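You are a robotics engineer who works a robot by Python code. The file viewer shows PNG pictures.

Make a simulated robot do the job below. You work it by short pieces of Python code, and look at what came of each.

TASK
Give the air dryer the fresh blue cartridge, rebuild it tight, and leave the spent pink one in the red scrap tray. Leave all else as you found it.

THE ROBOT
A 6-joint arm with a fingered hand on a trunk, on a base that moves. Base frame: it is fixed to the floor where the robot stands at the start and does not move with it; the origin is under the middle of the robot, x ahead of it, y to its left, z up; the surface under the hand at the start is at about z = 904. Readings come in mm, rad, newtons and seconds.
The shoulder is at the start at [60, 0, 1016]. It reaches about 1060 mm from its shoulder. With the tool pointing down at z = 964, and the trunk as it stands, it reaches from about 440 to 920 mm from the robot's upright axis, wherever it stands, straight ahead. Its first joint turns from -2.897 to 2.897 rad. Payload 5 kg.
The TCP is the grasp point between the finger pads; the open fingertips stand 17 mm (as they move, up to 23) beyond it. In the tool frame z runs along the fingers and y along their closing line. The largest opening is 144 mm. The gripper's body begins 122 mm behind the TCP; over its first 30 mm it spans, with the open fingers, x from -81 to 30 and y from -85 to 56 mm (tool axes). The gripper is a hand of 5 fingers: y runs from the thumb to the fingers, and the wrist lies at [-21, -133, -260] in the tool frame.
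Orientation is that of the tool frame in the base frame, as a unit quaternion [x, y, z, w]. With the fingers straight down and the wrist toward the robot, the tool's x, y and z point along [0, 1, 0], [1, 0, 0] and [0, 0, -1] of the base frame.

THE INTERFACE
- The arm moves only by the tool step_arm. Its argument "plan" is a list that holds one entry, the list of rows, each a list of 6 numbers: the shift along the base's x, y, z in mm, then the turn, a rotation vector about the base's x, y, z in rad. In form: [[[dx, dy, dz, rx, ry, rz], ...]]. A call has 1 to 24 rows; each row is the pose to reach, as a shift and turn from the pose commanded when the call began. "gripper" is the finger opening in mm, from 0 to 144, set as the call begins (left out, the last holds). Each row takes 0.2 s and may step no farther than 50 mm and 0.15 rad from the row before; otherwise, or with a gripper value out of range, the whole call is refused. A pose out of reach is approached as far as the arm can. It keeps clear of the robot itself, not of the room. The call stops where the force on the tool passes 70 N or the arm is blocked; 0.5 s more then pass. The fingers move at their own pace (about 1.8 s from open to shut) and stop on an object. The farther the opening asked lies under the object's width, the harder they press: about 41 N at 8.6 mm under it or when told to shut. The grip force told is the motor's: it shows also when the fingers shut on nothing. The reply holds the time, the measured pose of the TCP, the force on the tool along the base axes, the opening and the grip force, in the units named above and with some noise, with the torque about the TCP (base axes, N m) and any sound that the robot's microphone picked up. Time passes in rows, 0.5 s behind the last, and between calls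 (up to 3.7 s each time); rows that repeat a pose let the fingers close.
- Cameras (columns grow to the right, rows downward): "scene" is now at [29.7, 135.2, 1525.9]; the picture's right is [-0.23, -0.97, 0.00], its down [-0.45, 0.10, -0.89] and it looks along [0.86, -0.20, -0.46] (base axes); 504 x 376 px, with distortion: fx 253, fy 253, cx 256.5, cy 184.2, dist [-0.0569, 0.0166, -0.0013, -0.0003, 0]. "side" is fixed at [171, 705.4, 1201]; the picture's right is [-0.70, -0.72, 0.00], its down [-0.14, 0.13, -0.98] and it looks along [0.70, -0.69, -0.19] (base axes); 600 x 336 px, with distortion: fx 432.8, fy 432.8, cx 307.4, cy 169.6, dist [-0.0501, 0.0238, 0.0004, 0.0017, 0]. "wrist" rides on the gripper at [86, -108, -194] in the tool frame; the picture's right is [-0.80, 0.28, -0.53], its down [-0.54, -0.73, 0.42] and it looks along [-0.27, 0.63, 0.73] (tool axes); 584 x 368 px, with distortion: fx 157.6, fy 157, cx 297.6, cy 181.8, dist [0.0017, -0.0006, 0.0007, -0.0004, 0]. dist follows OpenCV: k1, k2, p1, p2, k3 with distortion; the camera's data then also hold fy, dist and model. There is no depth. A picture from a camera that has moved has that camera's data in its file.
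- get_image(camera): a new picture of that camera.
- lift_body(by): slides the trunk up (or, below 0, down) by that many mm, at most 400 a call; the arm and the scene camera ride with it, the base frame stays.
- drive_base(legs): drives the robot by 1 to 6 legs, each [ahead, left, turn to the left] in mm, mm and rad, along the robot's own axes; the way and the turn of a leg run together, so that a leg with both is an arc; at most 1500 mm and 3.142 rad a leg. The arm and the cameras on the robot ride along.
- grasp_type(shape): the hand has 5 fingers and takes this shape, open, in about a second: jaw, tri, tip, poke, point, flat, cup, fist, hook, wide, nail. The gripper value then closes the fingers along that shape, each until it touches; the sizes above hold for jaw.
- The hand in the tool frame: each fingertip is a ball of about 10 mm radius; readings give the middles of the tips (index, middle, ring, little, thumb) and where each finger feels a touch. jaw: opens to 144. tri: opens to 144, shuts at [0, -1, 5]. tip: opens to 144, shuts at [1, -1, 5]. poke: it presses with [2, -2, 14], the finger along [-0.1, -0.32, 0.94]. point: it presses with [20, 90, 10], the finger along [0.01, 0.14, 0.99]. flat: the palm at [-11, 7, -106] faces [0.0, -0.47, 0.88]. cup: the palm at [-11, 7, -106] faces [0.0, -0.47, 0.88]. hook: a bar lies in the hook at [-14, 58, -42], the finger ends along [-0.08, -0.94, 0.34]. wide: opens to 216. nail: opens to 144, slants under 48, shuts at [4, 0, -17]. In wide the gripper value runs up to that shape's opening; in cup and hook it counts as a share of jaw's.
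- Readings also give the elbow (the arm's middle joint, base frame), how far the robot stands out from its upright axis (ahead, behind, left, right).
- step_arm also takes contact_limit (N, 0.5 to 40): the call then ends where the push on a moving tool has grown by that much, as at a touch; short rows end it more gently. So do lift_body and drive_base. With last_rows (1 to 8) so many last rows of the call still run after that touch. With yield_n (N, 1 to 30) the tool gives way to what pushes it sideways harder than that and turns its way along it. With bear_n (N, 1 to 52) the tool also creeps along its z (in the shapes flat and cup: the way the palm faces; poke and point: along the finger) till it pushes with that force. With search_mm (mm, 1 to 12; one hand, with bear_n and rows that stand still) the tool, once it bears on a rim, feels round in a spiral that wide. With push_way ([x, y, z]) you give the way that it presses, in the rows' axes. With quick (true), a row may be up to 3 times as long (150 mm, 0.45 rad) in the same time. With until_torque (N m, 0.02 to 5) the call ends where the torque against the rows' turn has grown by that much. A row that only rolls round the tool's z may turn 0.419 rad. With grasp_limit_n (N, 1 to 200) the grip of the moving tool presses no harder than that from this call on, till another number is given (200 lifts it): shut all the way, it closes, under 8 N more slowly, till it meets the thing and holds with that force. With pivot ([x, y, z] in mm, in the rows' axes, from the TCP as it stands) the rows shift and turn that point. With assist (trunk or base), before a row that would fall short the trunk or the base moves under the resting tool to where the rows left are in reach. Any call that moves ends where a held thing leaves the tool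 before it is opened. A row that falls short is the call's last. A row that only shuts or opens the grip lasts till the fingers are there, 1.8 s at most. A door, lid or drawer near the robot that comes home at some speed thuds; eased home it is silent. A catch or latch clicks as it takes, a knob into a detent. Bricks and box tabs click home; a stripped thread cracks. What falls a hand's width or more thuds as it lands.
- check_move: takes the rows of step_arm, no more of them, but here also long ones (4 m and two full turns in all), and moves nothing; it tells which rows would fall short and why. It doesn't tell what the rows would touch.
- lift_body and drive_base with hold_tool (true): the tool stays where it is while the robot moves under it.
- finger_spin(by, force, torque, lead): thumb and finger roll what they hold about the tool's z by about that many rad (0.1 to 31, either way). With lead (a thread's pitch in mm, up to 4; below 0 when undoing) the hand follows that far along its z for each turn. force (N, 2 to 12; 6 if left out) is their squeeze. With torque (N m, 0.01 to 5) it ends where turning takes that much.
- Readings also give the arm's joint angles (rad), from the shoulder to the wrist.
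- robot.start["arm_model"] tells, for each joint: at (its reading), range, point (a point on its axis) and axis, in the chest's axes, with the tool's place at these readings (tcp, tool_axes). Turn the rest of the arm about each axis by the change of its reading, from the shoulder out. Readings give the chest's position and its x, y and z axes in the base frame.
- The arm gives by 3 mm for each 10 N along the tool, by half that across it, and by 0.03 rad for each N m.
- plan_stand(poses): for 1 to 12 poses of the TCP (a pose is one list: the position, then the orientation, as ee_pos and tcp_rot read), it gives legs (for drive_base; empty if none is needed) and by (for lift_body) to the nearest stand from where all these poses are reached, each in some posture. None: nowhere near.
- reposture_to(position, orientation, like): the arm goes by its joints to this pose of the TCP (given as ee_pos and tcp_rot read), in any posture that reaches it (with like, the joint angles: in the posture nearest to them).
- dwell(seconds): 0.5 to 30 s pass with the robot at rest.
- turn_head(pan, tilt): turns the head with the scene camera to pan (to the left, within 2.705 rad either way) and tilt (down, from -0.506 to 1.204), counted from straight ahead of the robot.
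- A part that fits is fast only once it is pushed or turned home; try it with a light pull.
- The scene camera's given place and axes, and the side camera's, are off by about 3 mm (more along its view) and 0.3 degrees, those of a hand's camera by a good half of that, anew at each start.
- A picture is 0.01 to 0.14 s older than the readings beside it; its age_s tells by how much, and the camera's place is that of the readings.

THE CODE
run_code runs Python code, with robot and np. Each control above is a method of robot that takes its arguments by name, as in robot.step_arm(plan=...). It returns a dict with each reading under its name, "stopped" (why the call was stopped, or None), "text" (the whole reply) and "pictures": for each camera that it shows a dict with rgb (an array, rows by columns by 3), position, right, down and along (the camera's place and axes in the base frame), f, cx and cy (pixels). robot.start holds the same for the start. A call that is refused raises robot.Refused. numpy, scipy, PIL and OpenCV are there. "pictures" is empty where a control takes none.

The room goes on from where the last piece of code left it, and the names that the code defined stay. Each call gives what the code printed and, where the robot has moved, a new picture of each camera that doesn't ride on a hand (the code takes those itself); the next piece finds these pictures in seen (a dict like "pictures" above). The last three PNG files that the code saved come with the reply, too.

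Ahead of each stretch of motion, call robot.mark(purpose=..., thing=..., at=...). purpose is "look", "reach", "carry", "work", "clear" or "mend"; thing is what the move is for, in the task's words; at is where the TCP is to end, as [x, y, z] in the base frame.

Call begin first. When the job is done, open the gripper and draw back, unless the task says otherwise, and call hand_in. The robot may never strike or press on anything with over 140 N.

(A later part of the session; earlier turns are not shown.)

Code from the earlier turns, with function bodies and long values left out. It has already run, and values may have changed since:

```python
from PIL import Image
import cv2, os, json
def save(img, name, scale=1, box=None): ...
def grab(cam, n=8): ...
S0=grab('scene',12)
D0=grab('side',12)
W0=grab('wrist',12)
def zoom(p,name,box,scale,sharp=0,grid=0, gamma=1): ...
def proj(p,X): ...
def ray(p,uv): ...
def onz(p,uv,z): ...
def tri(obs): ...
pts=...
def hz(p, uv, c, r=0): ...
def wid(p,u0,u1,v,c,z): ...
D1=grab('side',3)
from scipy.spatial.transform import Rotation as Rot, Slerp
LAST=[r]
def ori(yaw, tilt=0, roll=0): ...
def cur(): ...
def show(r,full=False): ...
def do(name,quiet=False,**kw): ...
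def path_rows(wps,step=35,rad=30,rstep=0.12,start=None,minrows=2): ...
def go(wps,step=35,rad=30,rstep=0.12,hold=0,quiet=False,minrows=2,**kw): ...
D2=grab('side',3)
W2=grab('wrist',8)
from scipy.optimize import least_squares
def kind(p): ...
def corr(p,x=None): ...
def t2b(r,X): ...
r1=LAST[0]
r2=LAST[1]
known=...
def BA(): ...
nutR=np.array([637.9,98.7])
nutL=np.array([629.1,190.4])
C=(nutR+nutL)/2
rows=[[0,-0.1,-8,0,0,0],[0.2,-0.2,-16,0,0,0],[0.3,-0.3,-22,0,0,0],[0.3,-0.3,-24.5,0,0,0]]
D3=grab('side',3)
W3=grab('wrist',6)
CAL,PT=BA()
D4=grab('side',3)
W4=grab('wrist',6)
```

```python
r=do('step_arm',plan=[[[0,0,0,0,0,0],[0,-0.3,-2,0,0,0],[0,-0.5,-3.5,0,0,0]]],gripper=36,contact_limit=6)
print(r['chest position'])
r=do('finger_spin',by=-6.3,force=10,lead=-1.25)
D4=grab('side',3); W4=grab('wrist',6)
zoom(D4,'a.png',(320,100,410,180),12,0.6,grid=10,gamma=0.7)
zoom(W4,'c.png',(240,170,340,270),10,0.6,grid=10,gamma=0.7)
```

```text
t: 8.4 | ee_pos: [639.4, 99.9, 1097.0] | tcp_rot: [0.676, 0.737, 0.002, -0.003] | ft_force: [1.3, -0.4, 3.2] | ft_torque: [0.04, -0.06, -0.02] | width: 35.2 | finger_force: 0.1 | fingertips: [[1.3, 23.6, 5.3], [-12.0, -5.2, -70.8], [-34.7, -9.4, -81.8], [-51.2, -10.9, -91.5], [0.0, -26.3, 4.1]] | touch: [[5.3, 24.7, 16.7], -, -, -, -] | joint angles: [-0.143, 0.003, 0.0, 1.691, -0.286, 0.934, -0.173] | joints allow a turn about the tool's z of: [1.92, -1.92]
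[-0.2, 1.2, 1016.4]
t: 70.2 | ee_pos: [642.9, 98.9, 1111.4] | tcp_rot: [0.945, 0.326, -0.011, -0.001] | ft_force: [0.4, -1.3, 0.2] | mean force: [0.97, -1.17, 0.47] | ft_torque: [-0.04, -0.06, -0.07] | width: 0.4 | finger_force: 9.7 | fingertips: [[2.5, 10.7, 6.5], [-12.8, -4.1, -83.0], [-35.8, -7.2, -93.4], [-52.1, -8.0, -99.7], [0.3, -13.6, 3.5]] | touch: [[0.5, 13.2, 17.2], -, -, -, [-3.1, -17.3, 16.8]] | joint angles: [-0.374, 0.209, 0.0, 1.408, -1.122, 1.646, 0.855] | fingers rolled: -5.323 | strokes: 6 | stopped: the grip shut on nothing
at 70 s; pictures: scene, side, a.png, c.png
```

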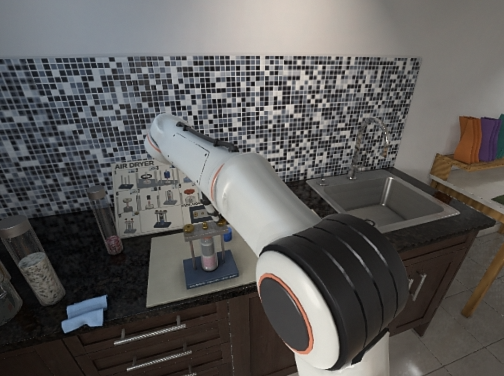

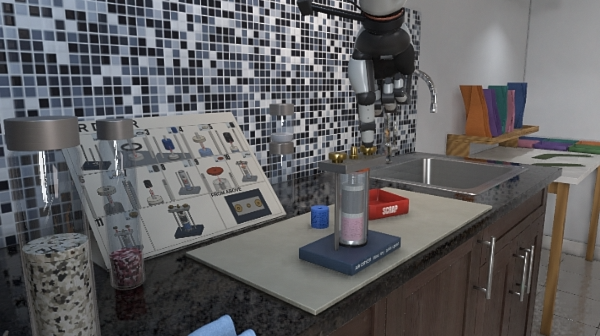

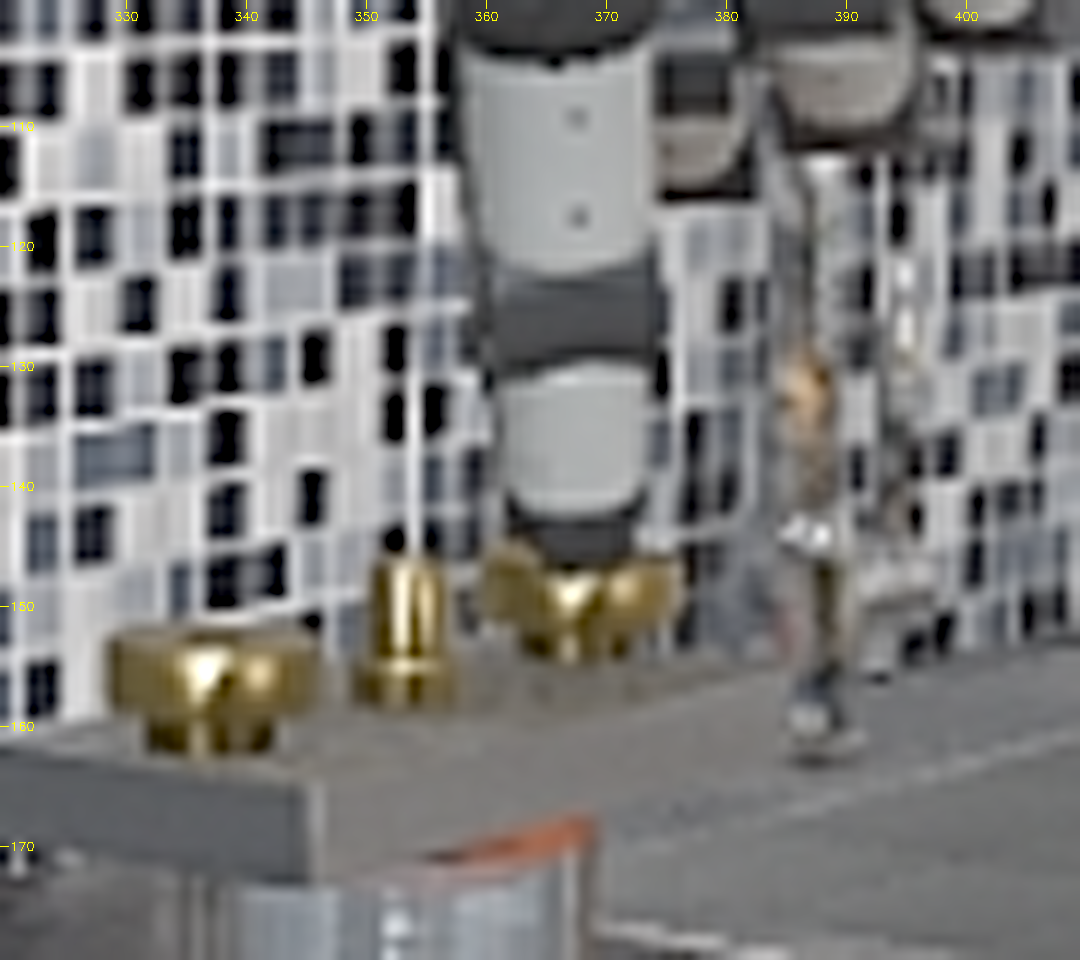

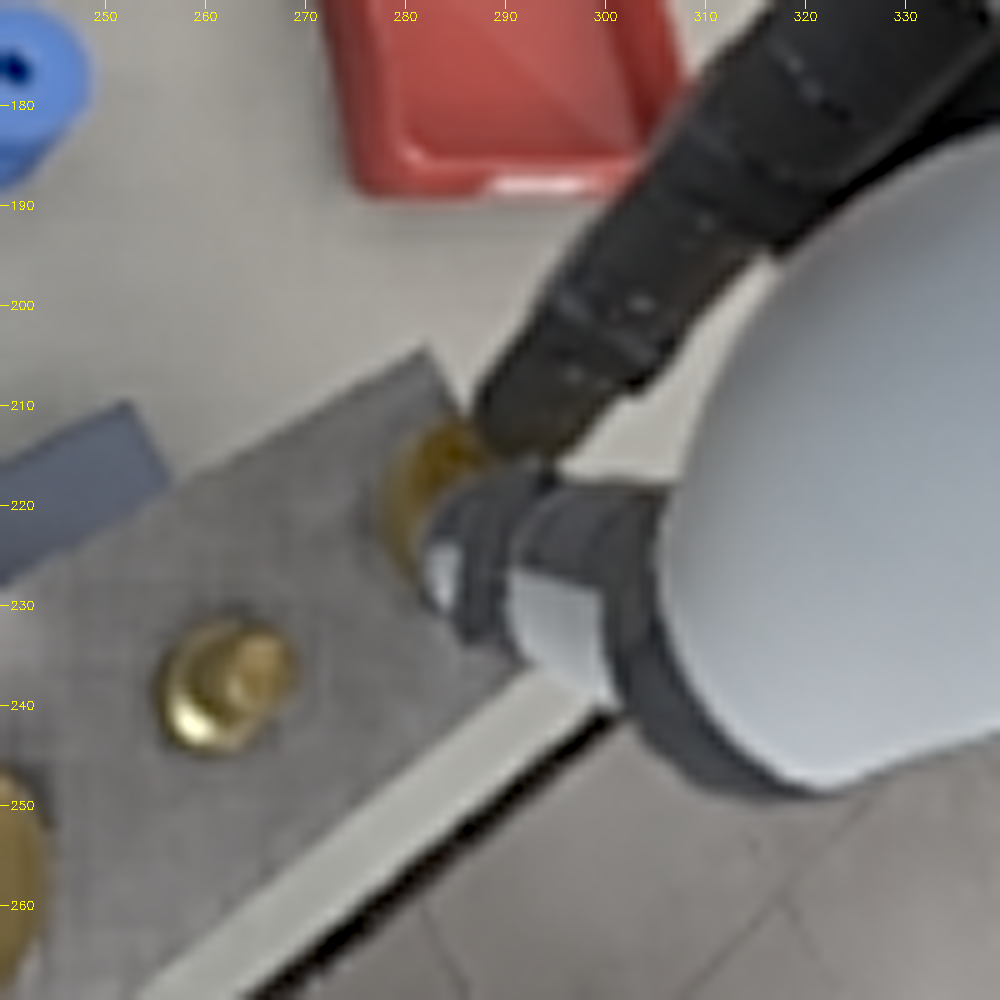

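```python
print(LAST[-1]['text'])
a=zoom(D0,'t.png',(290,135,410,285),6,0.6,grid=10,gamma=0.8); b=zoom(D4,'t.png',(290,135,410,285),6,0.6,grid=10,gamma=0.8)
Image.fromarray(np.hstack([a,b])).save('a.png')
def shift(p,q,box):
    x0,y0,x1,y1=box
    A=cv2.cvtColor(p['f32'],cv2.COLOR_RGB2GRAY); B=cv2.cvtColor(q['f32'],cv2.COLOR_RGB2GRAY)
    wm=np.array([[1,0,x0],[0,1,y0]],np.float32)
    cc,wm=cv2.findTransformECC(A[y0:y1,x0:x1],B,wm,cv2.MOTION_TRANSLATION,(3,100,1e-6),None,1)
    return np.round([wm[0,2]-x0,wm[1,2]-y0,cc],2)
for n,bx in dict(bBL=(292,240,312,262),bFL=(340,258,362,282),bFR=(385,230,406,255),nutL=(331,153,344,163),nip=(351,147,357,159),pink=(338,208,366,245),blue=(305,200,332,232)).items():
    print(n,shift(D0,D4,bx))
S4=grab('scene',3)
for n,bx in dict(bBL=(178,254,190,266),bFL=(180,280,196,294),bFR=(228,266,244,282)).items():
    print(n,shift(S0,S4,bx))
zoom(W4,'c.png',(140,130,380,368),5,0.6,grid=10,gamma=0.7)
zoom(D4,'b.png',(310,0,430,170),7,0.6,grid=10,gamma=0.7)
```

```text
t: 70.2
ee_pos: [642.9, 98.9, 1111.4]
tcp_rot: [0.945, 0.326, -0.011, -0.001]
ft_force: [0.4, -1.3, 0.2]
mean force: [0.97, -1.17, 0.47]
ft_torque: [-0.04, -0.06, -0.07]
width: 0.4
finger_force: 9.7
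shape: tip
fingertips: [[2.5, 10.7, 6.5], [-12.8, -4.1, -83.0], [-35.8, -7.2, -93.4], [-52.1, -8.0, -99.7], [0.3, -13.6, 3.5]]
touch: [[0.5, 13.2, 17.2], -, -, -, [-3.1, -17.3, 16.8]]
joint angles: [-0.374, 0.209, 0.0, 1.408, -1.122, 1.646, 0.855]
elbow: [166.5, 40.9, 1356.0]
trunk travel left (down, up): [-425.0, 165.0]
robot x, y, heading: [-1.2, -0.2, 0.0]
stands out: [703.0, 319.0, 319.0, 319.0]
chest position: [1.2, 0.4, 1015.2]
chest axes: [[1.0, 0.0, -0.001], [0.0, 1.0, -0.0007], [0.001, 0.0007, 1.0]]
head pan, tilt: [-0.23, 0.476]
fingers rolled: -5.323
strokes: 6
stopped: the grip shut on nothing
bBL [-0.19  0.15  1.  ]
bFL [ 0.24 -0.07  1.  ]
bFR [-0.59 -0.23  0.98]
nutL [-0.13  0.02  1.  ]
nip [-0.12 -0.2   0.97]
pink [-0.24 -0.13  0.99]
blue [0.   0.03 1.  ]
bBL [-0.05  0.03  1.  ]
bFL [0.26 0.02 0.99]
bFR [-0.14 -0.38  0.97]
at 70 s; pictures: a.png, c.png, b.png
```

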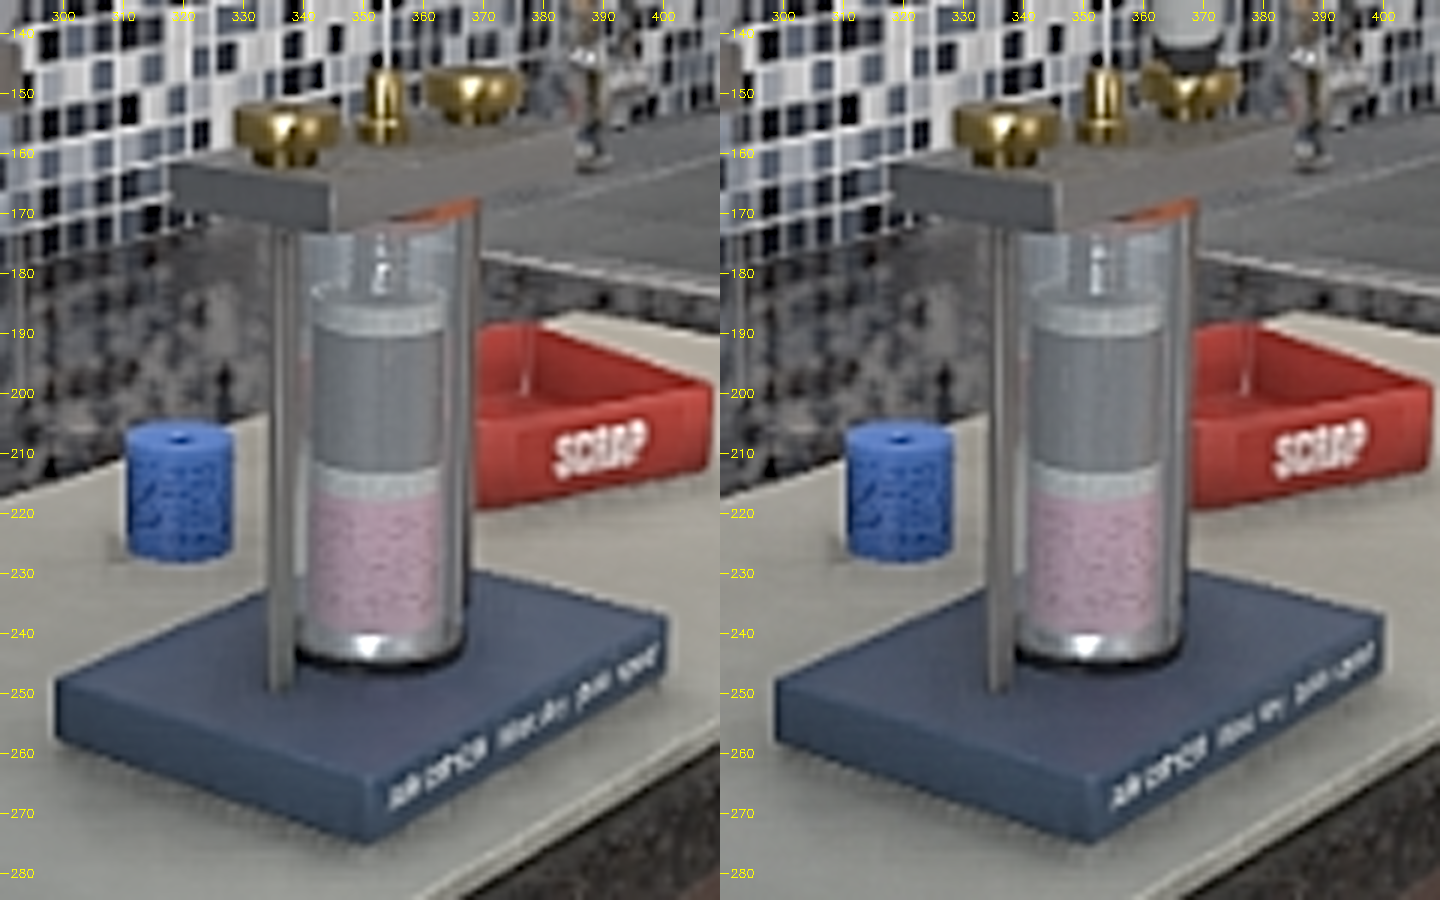

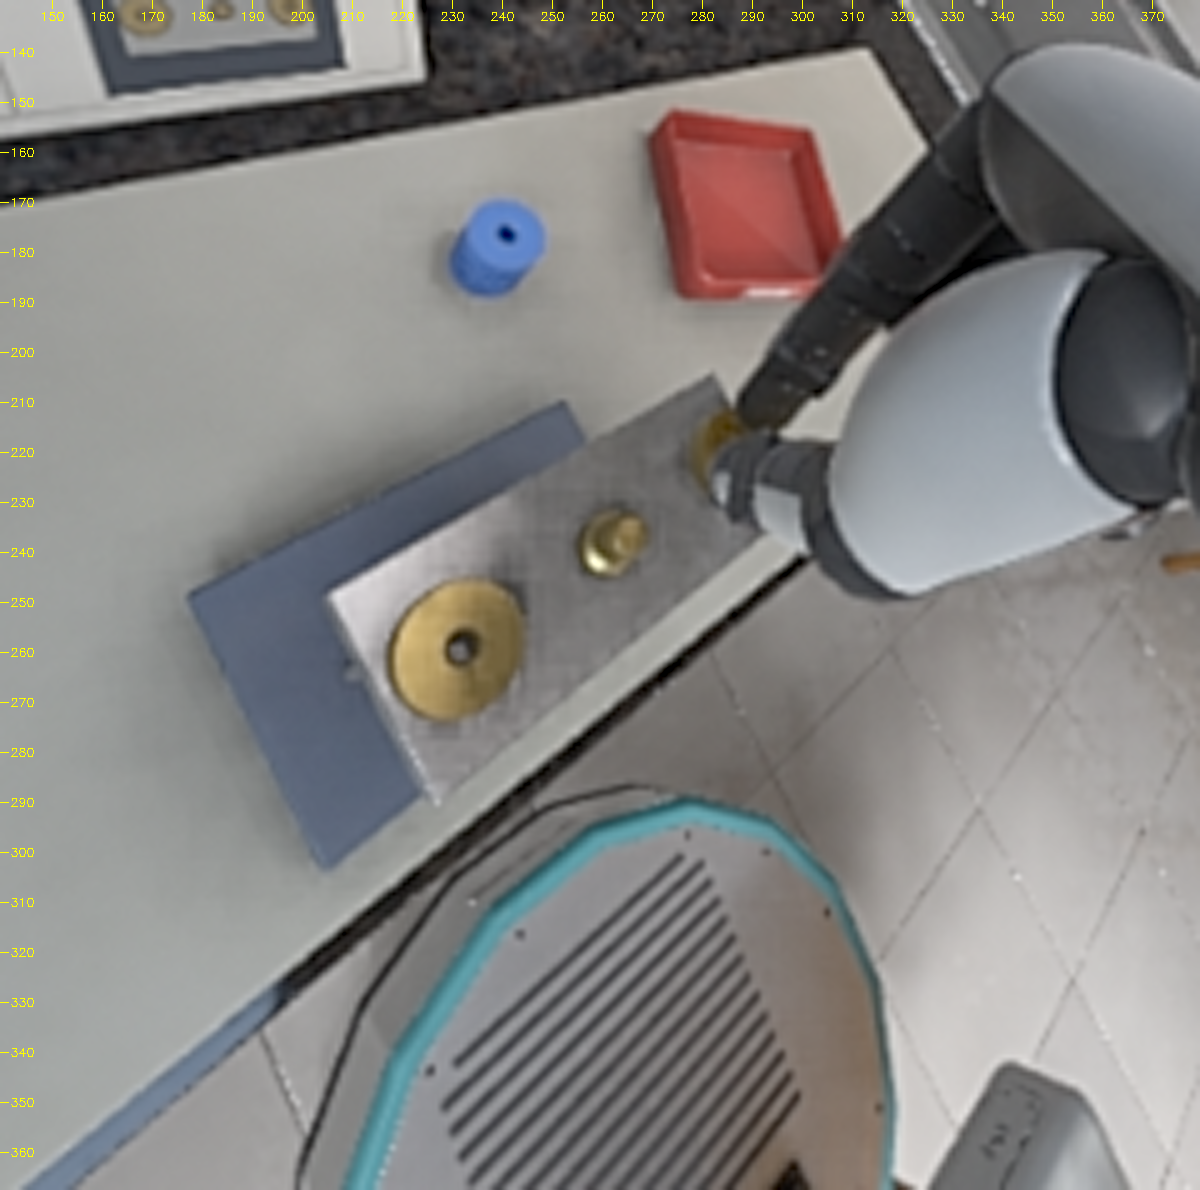

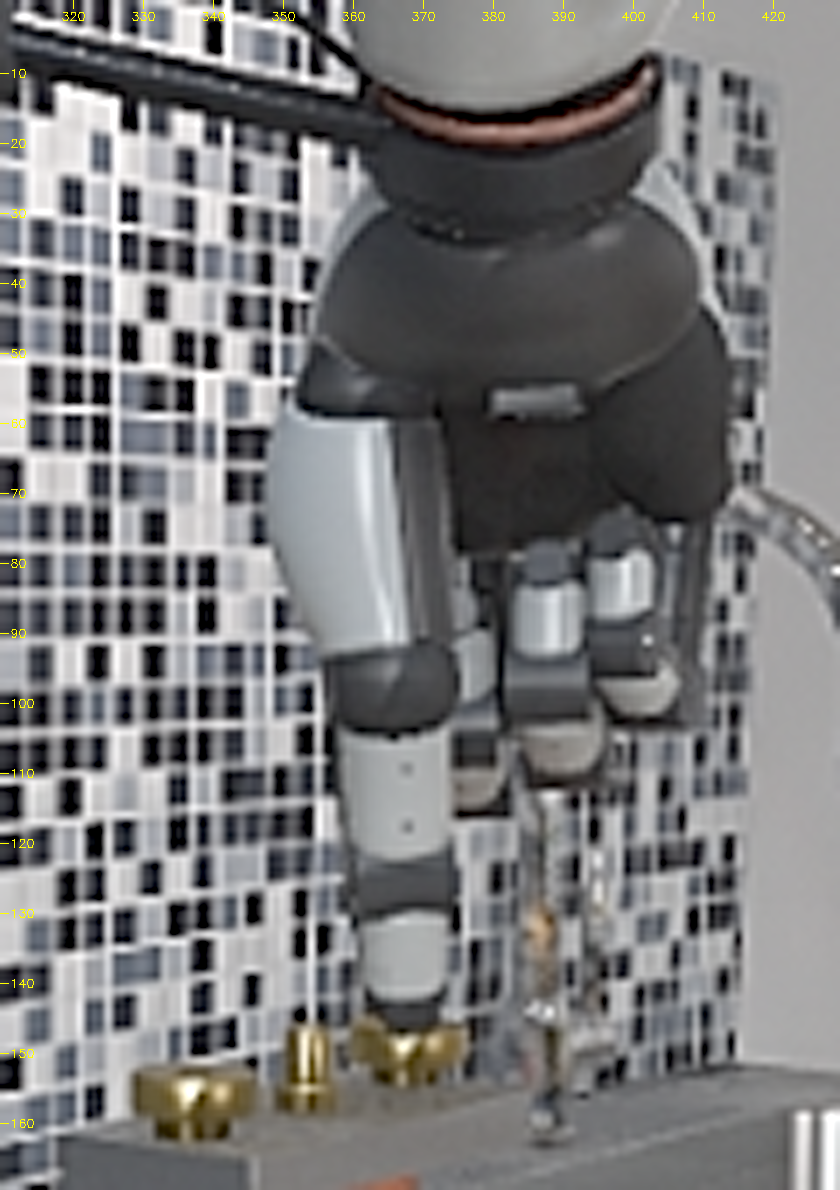

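```python
BASEPTS=dict(bBL=((292,240,312,262),PT['bBL']),bFL=((340,258,362,282),PT['bFL']),bFR=((385,230,406,255),PT['bFR']),rod=((330,225,338,254),np.r_[nutL,935]))
BASES=dict(bBL=((178,254,190,266),PT['bBL']),bFL=((180,280,196,294),PT['bFL']),bFR=((228,266,244,282),PT['bFR']))
C0=C.copy(); nutR0=nutR.copy(); nutL0=nutL.copy()
def dryer(D,S=None,skip=()):
    obs=[]
    for ref,im,dd in [(D0,D,BASEPTS),(S0,S,BASES)]:
        if im is None: continue
        for n,(bx,X) in dd.items():
            if n in skip: continue
            try: s=shift(ref,im,bx)
            except Exception: continue
            if s[2]>0.93: obs.append((ref,X,s[:2]))
    def mv(v,X):
        c,s=np.cos(v[2]),np.sin(v[2]); d=X[:2]-C0
        return np.r_[C0+v[:2]+[c*d[0]-s*d[1],s*d[0]+c*d[1]],X[2]]
    f=lambda v: np.concatenate([proj(p,mv(v,X))[0]-proj(p,X)[0]-s for p,X,s in obs])
    s=least_squares(f,[0,0,0],loss='soft_l1',f_scale=0.1,x_scale=[1,1,.01])
    v=s.x; print('dryer shift',v[:2],np.degrees(v[2]),'n',len(obs),'rms',np.sqrt(np.mean(s.fun**2)))
    return mv(v,np.r_[nutR0,0])[:2],mv(v,np.r_[nutL0,0])[:2],mv(v,np.r_[C0,0])[:2],5.5+np.degrees(v[2])
nutR,nutL,C,YAW=dryer(D4,S4); print(nutR,nutL,C,YAW)
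q=ori(YAW)
tipI=np.array([3,25.2,16.7])
start=np.r_[nutR+[9.5,0],1096.5]-q.apply(tipI)
print(start)
robot.mark(purpose="mend", thing="new hold on the right thumb nut", at=start.tolist())
p0,q0=cur()
r=go([([p0[0]-1,p0[1],1122],q0,5),([start[0],start[1],1122],q,5),(start+[0,0,2.5],q)],gripper=36,step=20,rstep=0.14)
```

```text
dryer shift [0.71 0.06] 0.5495309006697214 n 7 rms 0.08955437942360675
[639.05  98.8 ] [629.37 190.41] [634.21 144.61] 6.049530900669722
[ 623.81   93.16 1113.2 ]
t: 72.7 | ee_pos: [622.8, 91.6, 1116.0] | tcp_rot: [0.667, 0.745, 0.001, 0.002] | ft_force: [-0.2, 0.2, 0.2] | ft_torque: [-0.01, 0.02, -0.01] | width: 37.2 | finger_force: 0.0 | fingertips: [[0.0, 27.6, 4.7], [-12.2, -5.1, -68.4], [-36.1, -9.8, -78.1], [-51.2, -12.1, -87.4], [0.6, -28.6, 3.6]] | joint angles: [-0.129, -0.049, 0.0, 1.702, -0.279, 0.979, -0.232] | joints allow a turn about the tool's z of: [1.92, -1.92]
at 73 s; pictures: scene, side
```

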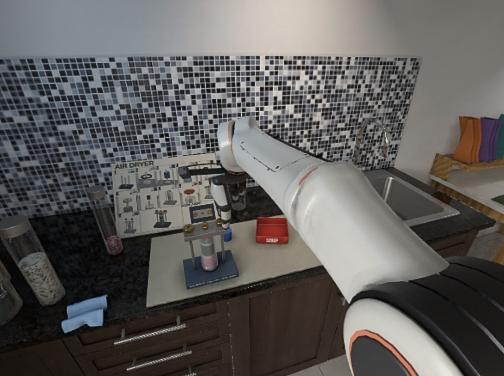

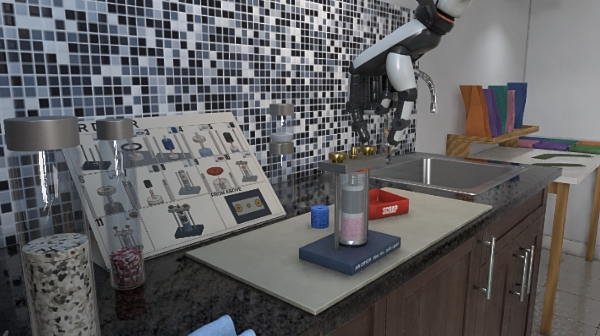

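```python
D5=grab('side',4); W5=grab('wrist',6)
robot.mark(purpose="work", thing="undo the right thumb nut", at=[621,93.5,1113])
r=do('step_arm',plan=[[[-1.5,2,-1,0,0,0],[-1.8,2.2,-2,0,0,0],[-1.8,2.2,-2,0,0,0],[-1.8,2.2,-2,0,0,0]]],bear_n=4)
def touches(r):
    return [None if (t is None or not hasattr(t,'__len__') or isinstance(t,str)) else t2b(r,t) for t in r.get('touch',[])]
print(r.get('touch')); print(touches(r))
D6=grab('side',4)
a=zoom(D0,'t.png',(345,130,395,175),12,0.6,grid=5,gamma=0.8); b=zoom(D5,'t.png',(345,130,395,175),12,0.6,grid=5,gamma=0.8);c=zoom(D6,'t.png',(345,130,395,175),12,0.6,grid=5,gamma=0.8)
Image.fromarray(np.hstack([a,b,c])).save('a.png'); os.remove('t.png')
zoom(W5,'c.png',(220,170,340,270),10,0.6,grid=10,gamma=0.7)
```

```text
t: 74.0 | ee_pos: [621.7, 94.0, 1113.9] | tcp_rot: [0.668, 0.744, 0.004, 0.004] | ft_force: [1.0, -2.7, 5.5] | mean force: [0.03, -1.75, 5.16] | ft_torque: [0.03, -0.18, -0.1] | width: 35.1 | finger_force: 0.1 | fingertips: [[0.3, 28.2, 5.5], [-11.9, -5.7, -67.0], [-36.1, -9.8, -78.1], [-51.2, -12.1, -87.4], [0.6, -28.6, 3.6]] | touch: [[5.0, 30.9, 18.1], -, -, -, -] | joint angles: [-0.136, -0.056, 0.0, 1.717, -0.281, 0.958, -0.213] | joints allow a turn about the tool's z of: [1.92, -1.92]
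[[5.0, 30.9, 18.1], None, None, None, None]
[array([ 652.09,  102.3 , 1096.15]), None, None, None, None]
at 74 s; pictures: scene, side, a.png, c.png
```

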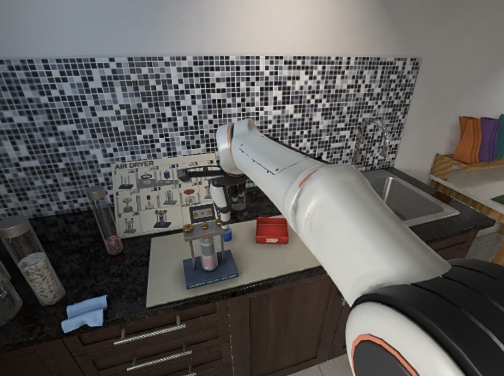

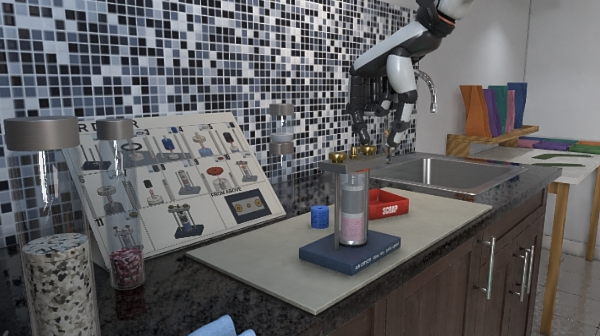

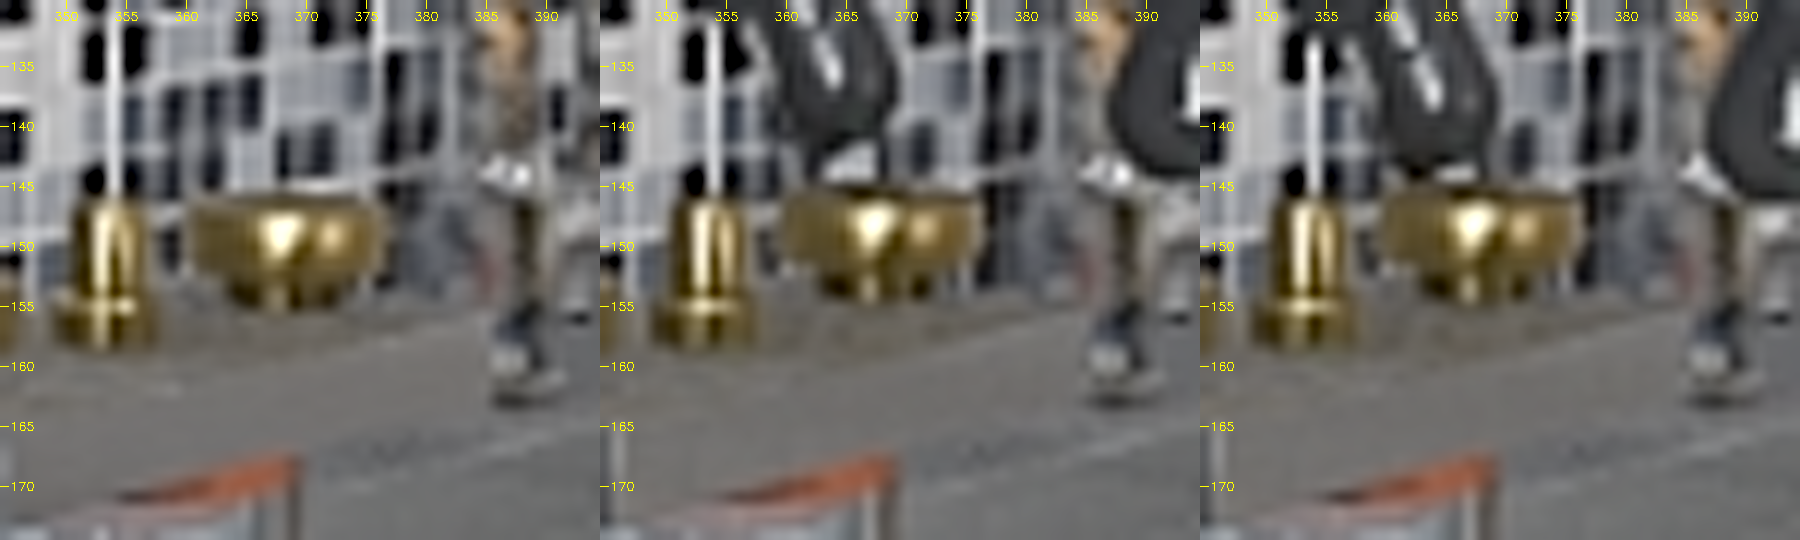

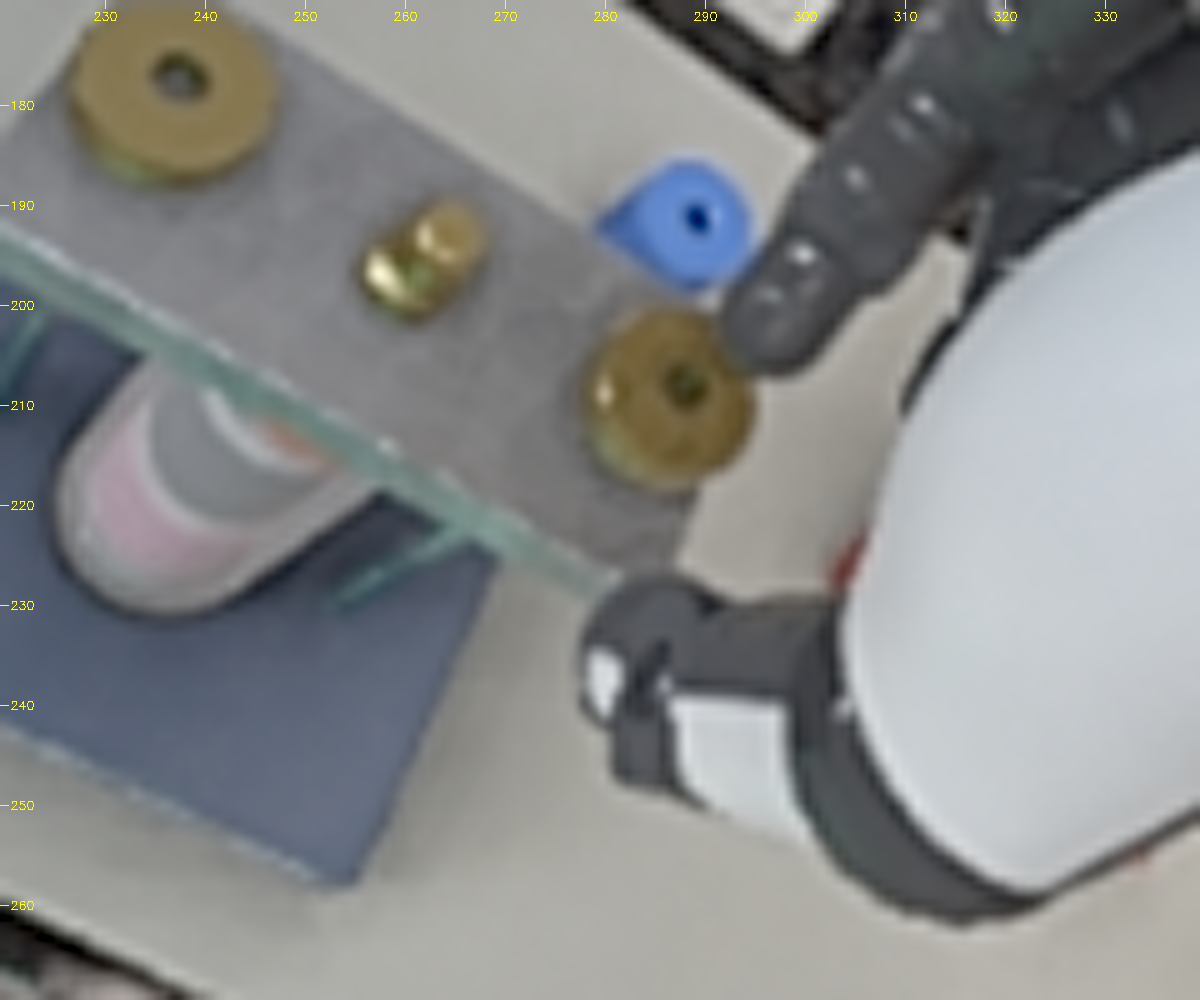

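```python
def crank_rows(c,tip,turns,R=10,n=12,sign=1):
    d=tip[:2]-c; a0=np.arctan2(d[1],d[0]); r0=np.linalg.norm(d); N=int(round(turns*n)); rows=[]
    for i in range(1,N+1):
        a=a0+sign*2*np.pi*i/n; rr=R+(r0-R)*max(0,1-i/3)
        rows.append([*(c+rr*np.array([np.cos(a),np.sin(a)])-tip[:2]),0,0,0,0])
    return np.round(rows,3).tolist()
def nutshift(ref,im,box=(362,147,376,156)): 
    s=shift(ref,im,box); print('nut px',s,'rise mm',-s[1]*1.76); return s
nutshift(D0,D6)
rows=crank_rows(nutR,touches(LAST[-1])[0],1,R=9.5)
r=do('step_arm',plan=[rows],bear_n=4,contact_limit=9)
print(touches(r))
D7=grab('side',4); nutshift(D0,D7); nutshift(D6,D7); dryer(D7)
a=zoom(D6,'a.png',(345,130,395,175),12,0.6,grid=5,gamma=0.8); b=zoom(D7,'a.png',(345,130,395,175),12,0.6,grid=5,gamma=0.8)
Image.fromarray(np.hstack([a,b])).save('a.png')
```

```text
nut px [-0.64 -0.62  0.98] rise mm 1.0912
t: 76.9 | ee_pos: [617.2, 92.5, 1115.2] | tcp_rot: [0.668, 0.744, 0.002, 0.004] | ft_force: [-1.1, -2.3, 4.4] | ft_torque: [-0.03, -0.11, -0.08] | width: 35.8 | finger_force: 0.0 | fingertips: [[0.3, 28.2, 5.5], [-11.9, -5.7, -67.0], [-36.1, -9.8, -78.1], [-51.2, -12.1, -87.4], [0.6, -28.6, 3.6]] | touch: [[3.6, 31.7, 17.8], -, -, -, -] | joint angles: [-0.134, -0.066, 0.0, 1.728, -0.281, 0.963, -0.218] | joints allow a turn about the tool's z of: [1.92, -1.92]
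[array([ 648.48,   99.44, 1097.65]), None, None, None, None]
nut px [-0.65 -0.62  0.98] rise mm 1.0912
nut px [ 0.02 -0.01  1.  ] rise mm 0.0176
dryer shift [0.73 0.09] 0.5847892370399199 n 4 rms 0.06849806122351912
at 77 s; pictures: scene, side, a.png
```

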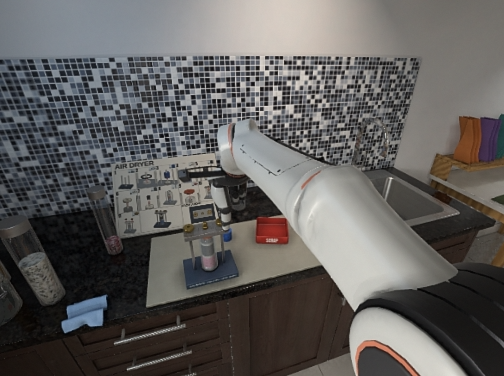

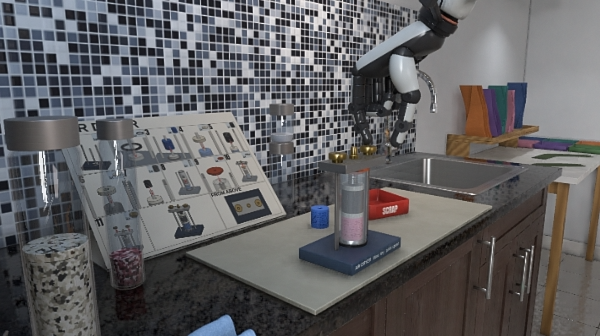

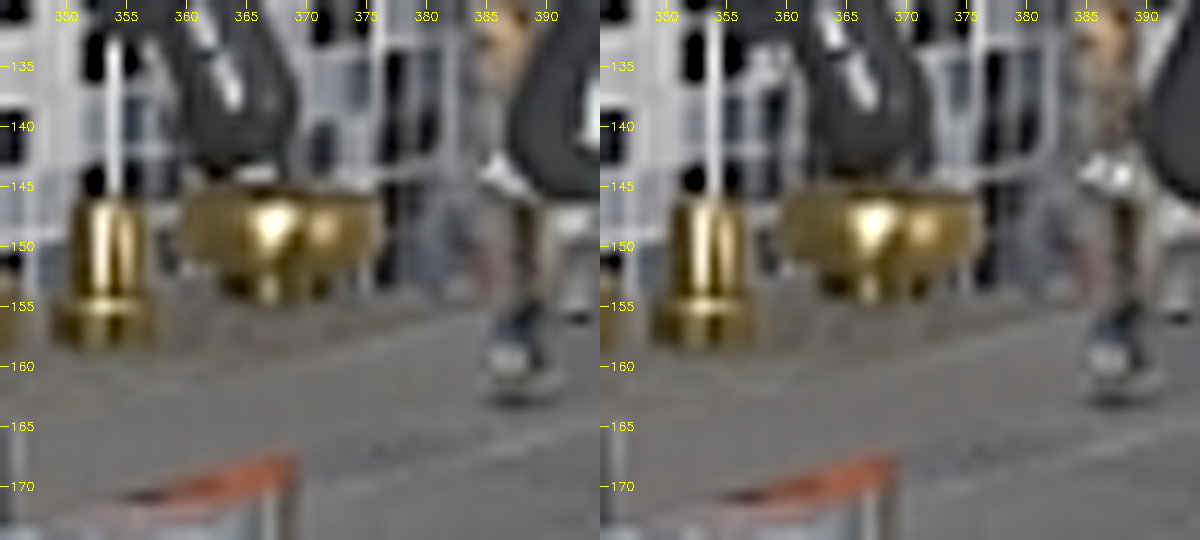

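```python
r=do('step_arm',plan=[[[1.2,0,0,0,0,0]]*3],bear_n=11)
print(touches(r))
rows=crank_rows(nutR,touches(LAST[-1])[0],0.75,R=11,n=16)
r=do('step_arm',plan=[rows],bear_n=11,contact_limit=8)
print(touches(r))
D8=grab('side',4); nutshift(D0,D8); nutshift(D7,D8); dryer(D8)
```

```text
t: 77.7 | ee_pos: [618.3, 91.8, 1113.1] | tcp_rot: [0.669, 0.743, 0.005, 0.005] | ft_force: [-2.4, -2.8, 9.5] | mean force: [-1.47, -3.01, 9.22] | ft_torque: [0.0, -0.23, -0.06] | width: 35.7 | finger_force: 0.1 | fingertips: [[-0.5, 26.6, 5.2], [-11.9, -5.7, -67.0], [-36.1, -9.8, -78.1], [-51.2, -12.1, -87.4], [0.6, -28.6, 3.6]] | touch: [[4.2, 30.3, 17.6], -, -, -, -] | joint angles: [-0.134, -0.066, 0.0, 1.733, -0.278, 0.951, -0.213] | joints allow a turn about the tool's z of: [1.92, -1.92]
[array([ 648.24,   99.16, 1095.93]), None, None, None, None]
t: 79.7 | ee_pos: [602.3, 100.2, 1113.7] | tcp_rot: [0.669, 0.744, 0.01, 0.01] | ft_force: [0.0, -1.1, -0.1] | ft_torque: [0.04, 0.01, 0.02] | width: 34.6 | finger_force: 0.1 | fingertips: [[0.9, 24.7, 5.3], [-11.9, -5.7, -67.0], [-36.1, -9.8, -78.1], [-51.2, -12.1, -87.4], [0.6, -28.6, 3.6]] | joint angles: [-0.155, -0.119, 0.0, 1.789, -0.288, 0.93, -0.178] | joints allow a turn about the tool's z of: [2.094, -1.92] | stopped in row 8: the force on the tool changed by as much as was asked; the commanded pose now lies on the row's line, as far along as the tool got
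[]
nut px [-0.64 -0.86  0.97] rise mm 1.5136
nut px [-0.   -0.22  0.98] rise mm 0.3872
dryer shift [0.72 0.09] 0.5850213225807601 n 4 rms 0.04786723870465548
at 80 s; pictures: scene, side
```

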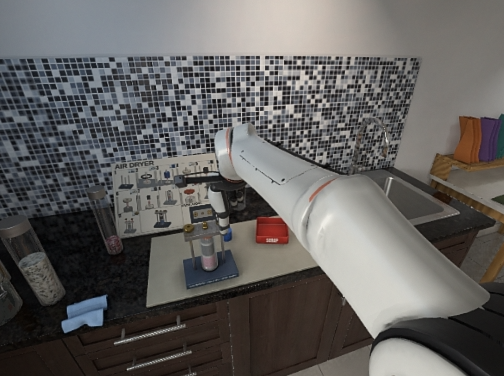

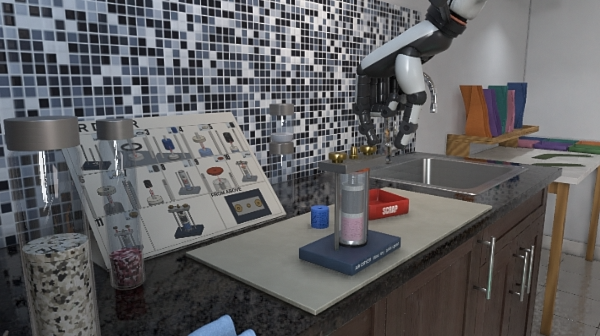

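```python
W8=grab('wrist',16)
ims=[]
for W in [W2,W4,W5,W8]:
    Wc=corr(W); u=proj(Wc,np.r_[(nutL0 if W is W2 else nutL),1094.7])[0]
    x0,y0=int(u[0])-7,int(u[1])-7
    c=zoom(W,'a.png',(x0,y0,x0+15,y0+15),28,0.5)
    for dz,col in [(0,(255,0,0)),(4,(0,255,0)),(8,(0,128,255))]:
        cc=(nutL0 if W is W2 else nutL)
        ring=np.array([[cc[0]+4*np.cos(a),cc[1]+4*np.sin(a),1094.7-dz] for a in np.linspace(0,6.283,24)])
        for uu in proj(Wc,ring): cv2.circle(c,(int((uu[0]-x0+.5)*28),int((uu[1]-y0+.5)*28)),1,col,-1)
    ims.append(c)
Image.fromarray(np.hstack(ims)).save('a.png')
zoom(W8,'b.png',(140,20,380,260),5,0.8,gamma=0.9)
```

```text
at 80 s; pictures: a.png, b.png
```

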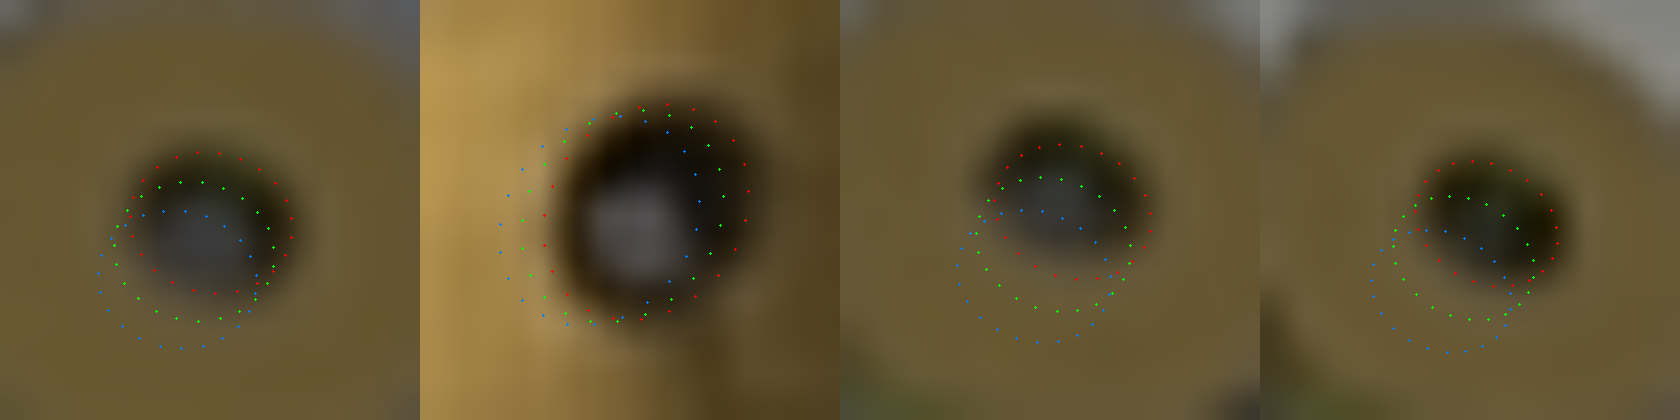

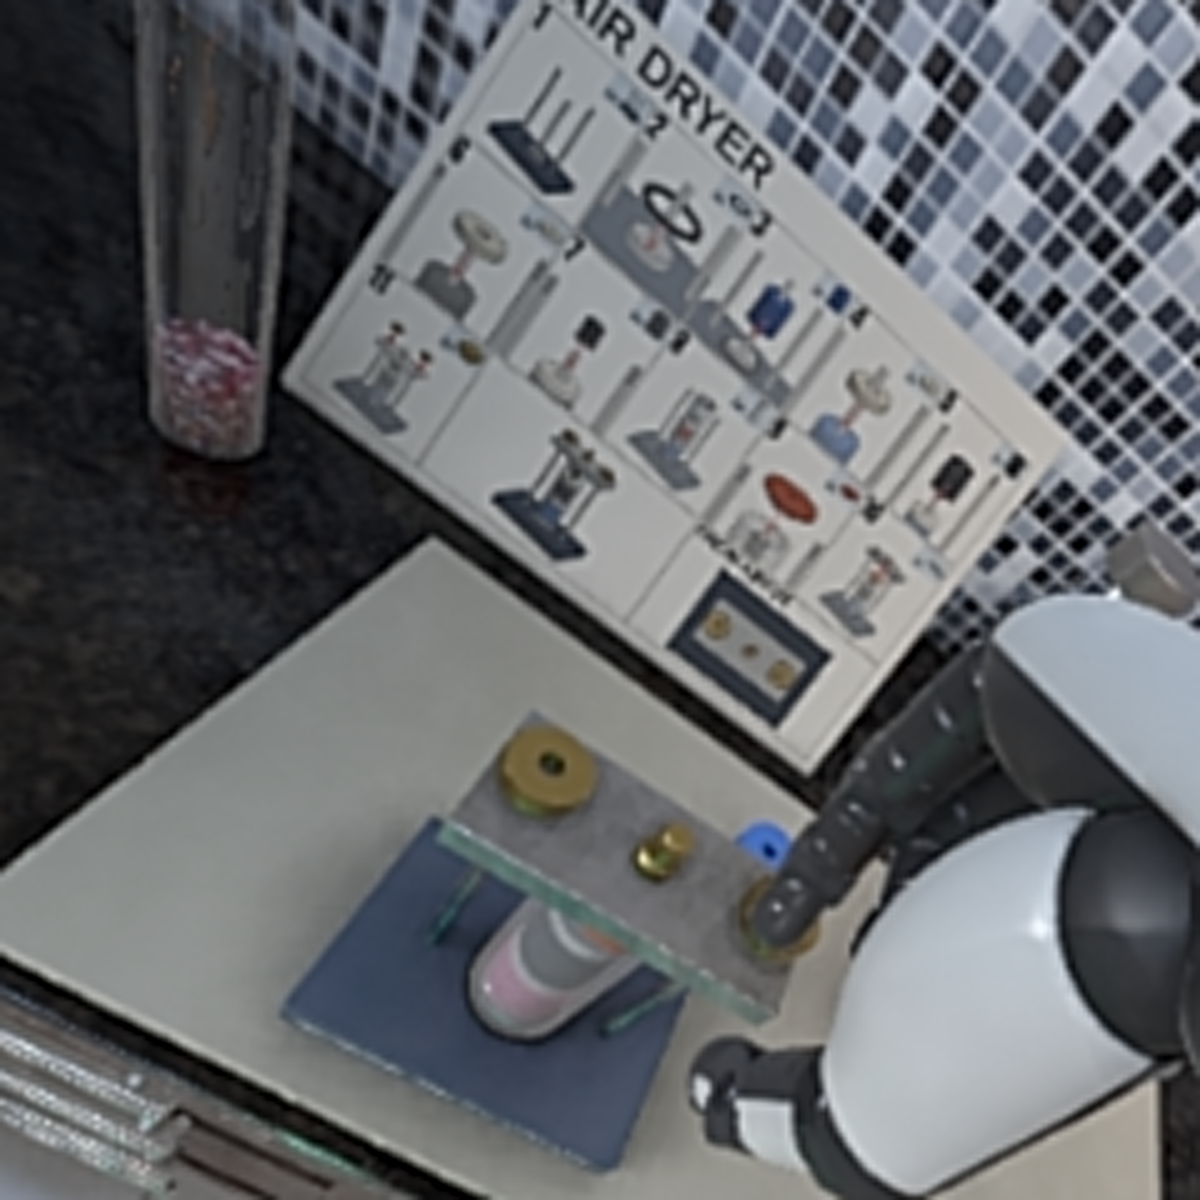

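```python
def level_rv(yaw):
    p,q=cur(); return (ori(yaw)*q.inv()).as_rotvec()
rv=level_rv(YAW); print(rv)
r=do('step_arm',plan=[[[0,0,-1,*(rv*.5)],[0,0,-1.5,*rv],[0,0,-1.5,*rv]]],bear_n=10)
print(touches(r), touches(r)[0] is not None and touches(r)[0][:2]-nutR)
t=touches(r)[0]
if t is not None and 7<np.linalg.norm(t[:2]-nutR)<14.5:
    rows=crank_rows(nutR,t,2,R=11,n=12)
    r=do('step_arm',plan=[rows],bear_n=10)
    print(touches(r))
    D9=grab('side',4); nutshift(D0,D9); nutshift(D8,D9); dryer(D9)
    a=zoom(D8,'a.png',(345,130,395,175),12,0.6,grid=5,gamma=0.8); b=zoom(D9,'a.png',(345,130,395,175),12,0.6,grid=5,gamma=0.8)
    Image.fromarray(np.hstack([a,b])).save('a.png')
```

```text
[-0.    0.03 -0.  ]
t: 80.6 | ee_pos: [603.7, 102.0, 1114.1] | tcp_rot: [0.668, 0.744, 0.008, 0.005] | ft_force: [0.0, 1.3, 11.1] | ft_torque: [0.09, -0.36, 0.04] | width: 35.7 | finger_force: 0.0 | fingertips: [[1.1, 26.0, 5.4], [-11.9, -5.7, -67.0], [-36.1, -9.8, -78.1], [-51.2, -12.1, -87.4], [0.6, -28.6, 3.6]] | touch: [[6.0, 28.7, 16.3], -, -, -, -] | joint angles: [-0.154, -0.105, 0.0, 1.772, -0.286, 0.946, -0.188] | joints allow a turn about the tool's z of: [1.92, -1.92]
[array([ 631.88,  111.13, 1098.36]), None, None, None, None] [-7.17 12.33]
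t: 85.9 | ee_pos: [604.3, 95.5, 1112.3] | tcp_rot: [0.671, 0.742, 0.005, 0.006] | ft_force: [-4.6, -4.7, 10.3] | ft_torque: [-0.1, -0.32, -0.21] | width: 38.6 | finger_force: 0.1 | fingertips: [[-1.5, 34.6, 5.8], [-11.9, -5.7, -67.0], [-36.1, -9.8, -78.1], [-51.2, -12.1, -87.4], [0.6, -28.6, 3.6]] | touch: [[-4.9, 36.2, 16.7], -, -, -, -] | joint angles: [-0.148, -0.103, 0.0, 1.77, -0.295, 0.949, -0.187] | joints allow a turn about the tool's z of: [1.92, -1.92]
[array([ 641.06,   94.24, 1096.17]), None, None, None, None]
nut px [-0.63 -1.27  0.98] rise mm 2.2352
nut px [ 0.01 -0.34  0.99] rise mm 0.5984
dryer shift [0.72 0.1 ] 0.5770482658762957 n 4 rms 0.04938556943351577
at 86 s; pictures: scene, side, a.png
```

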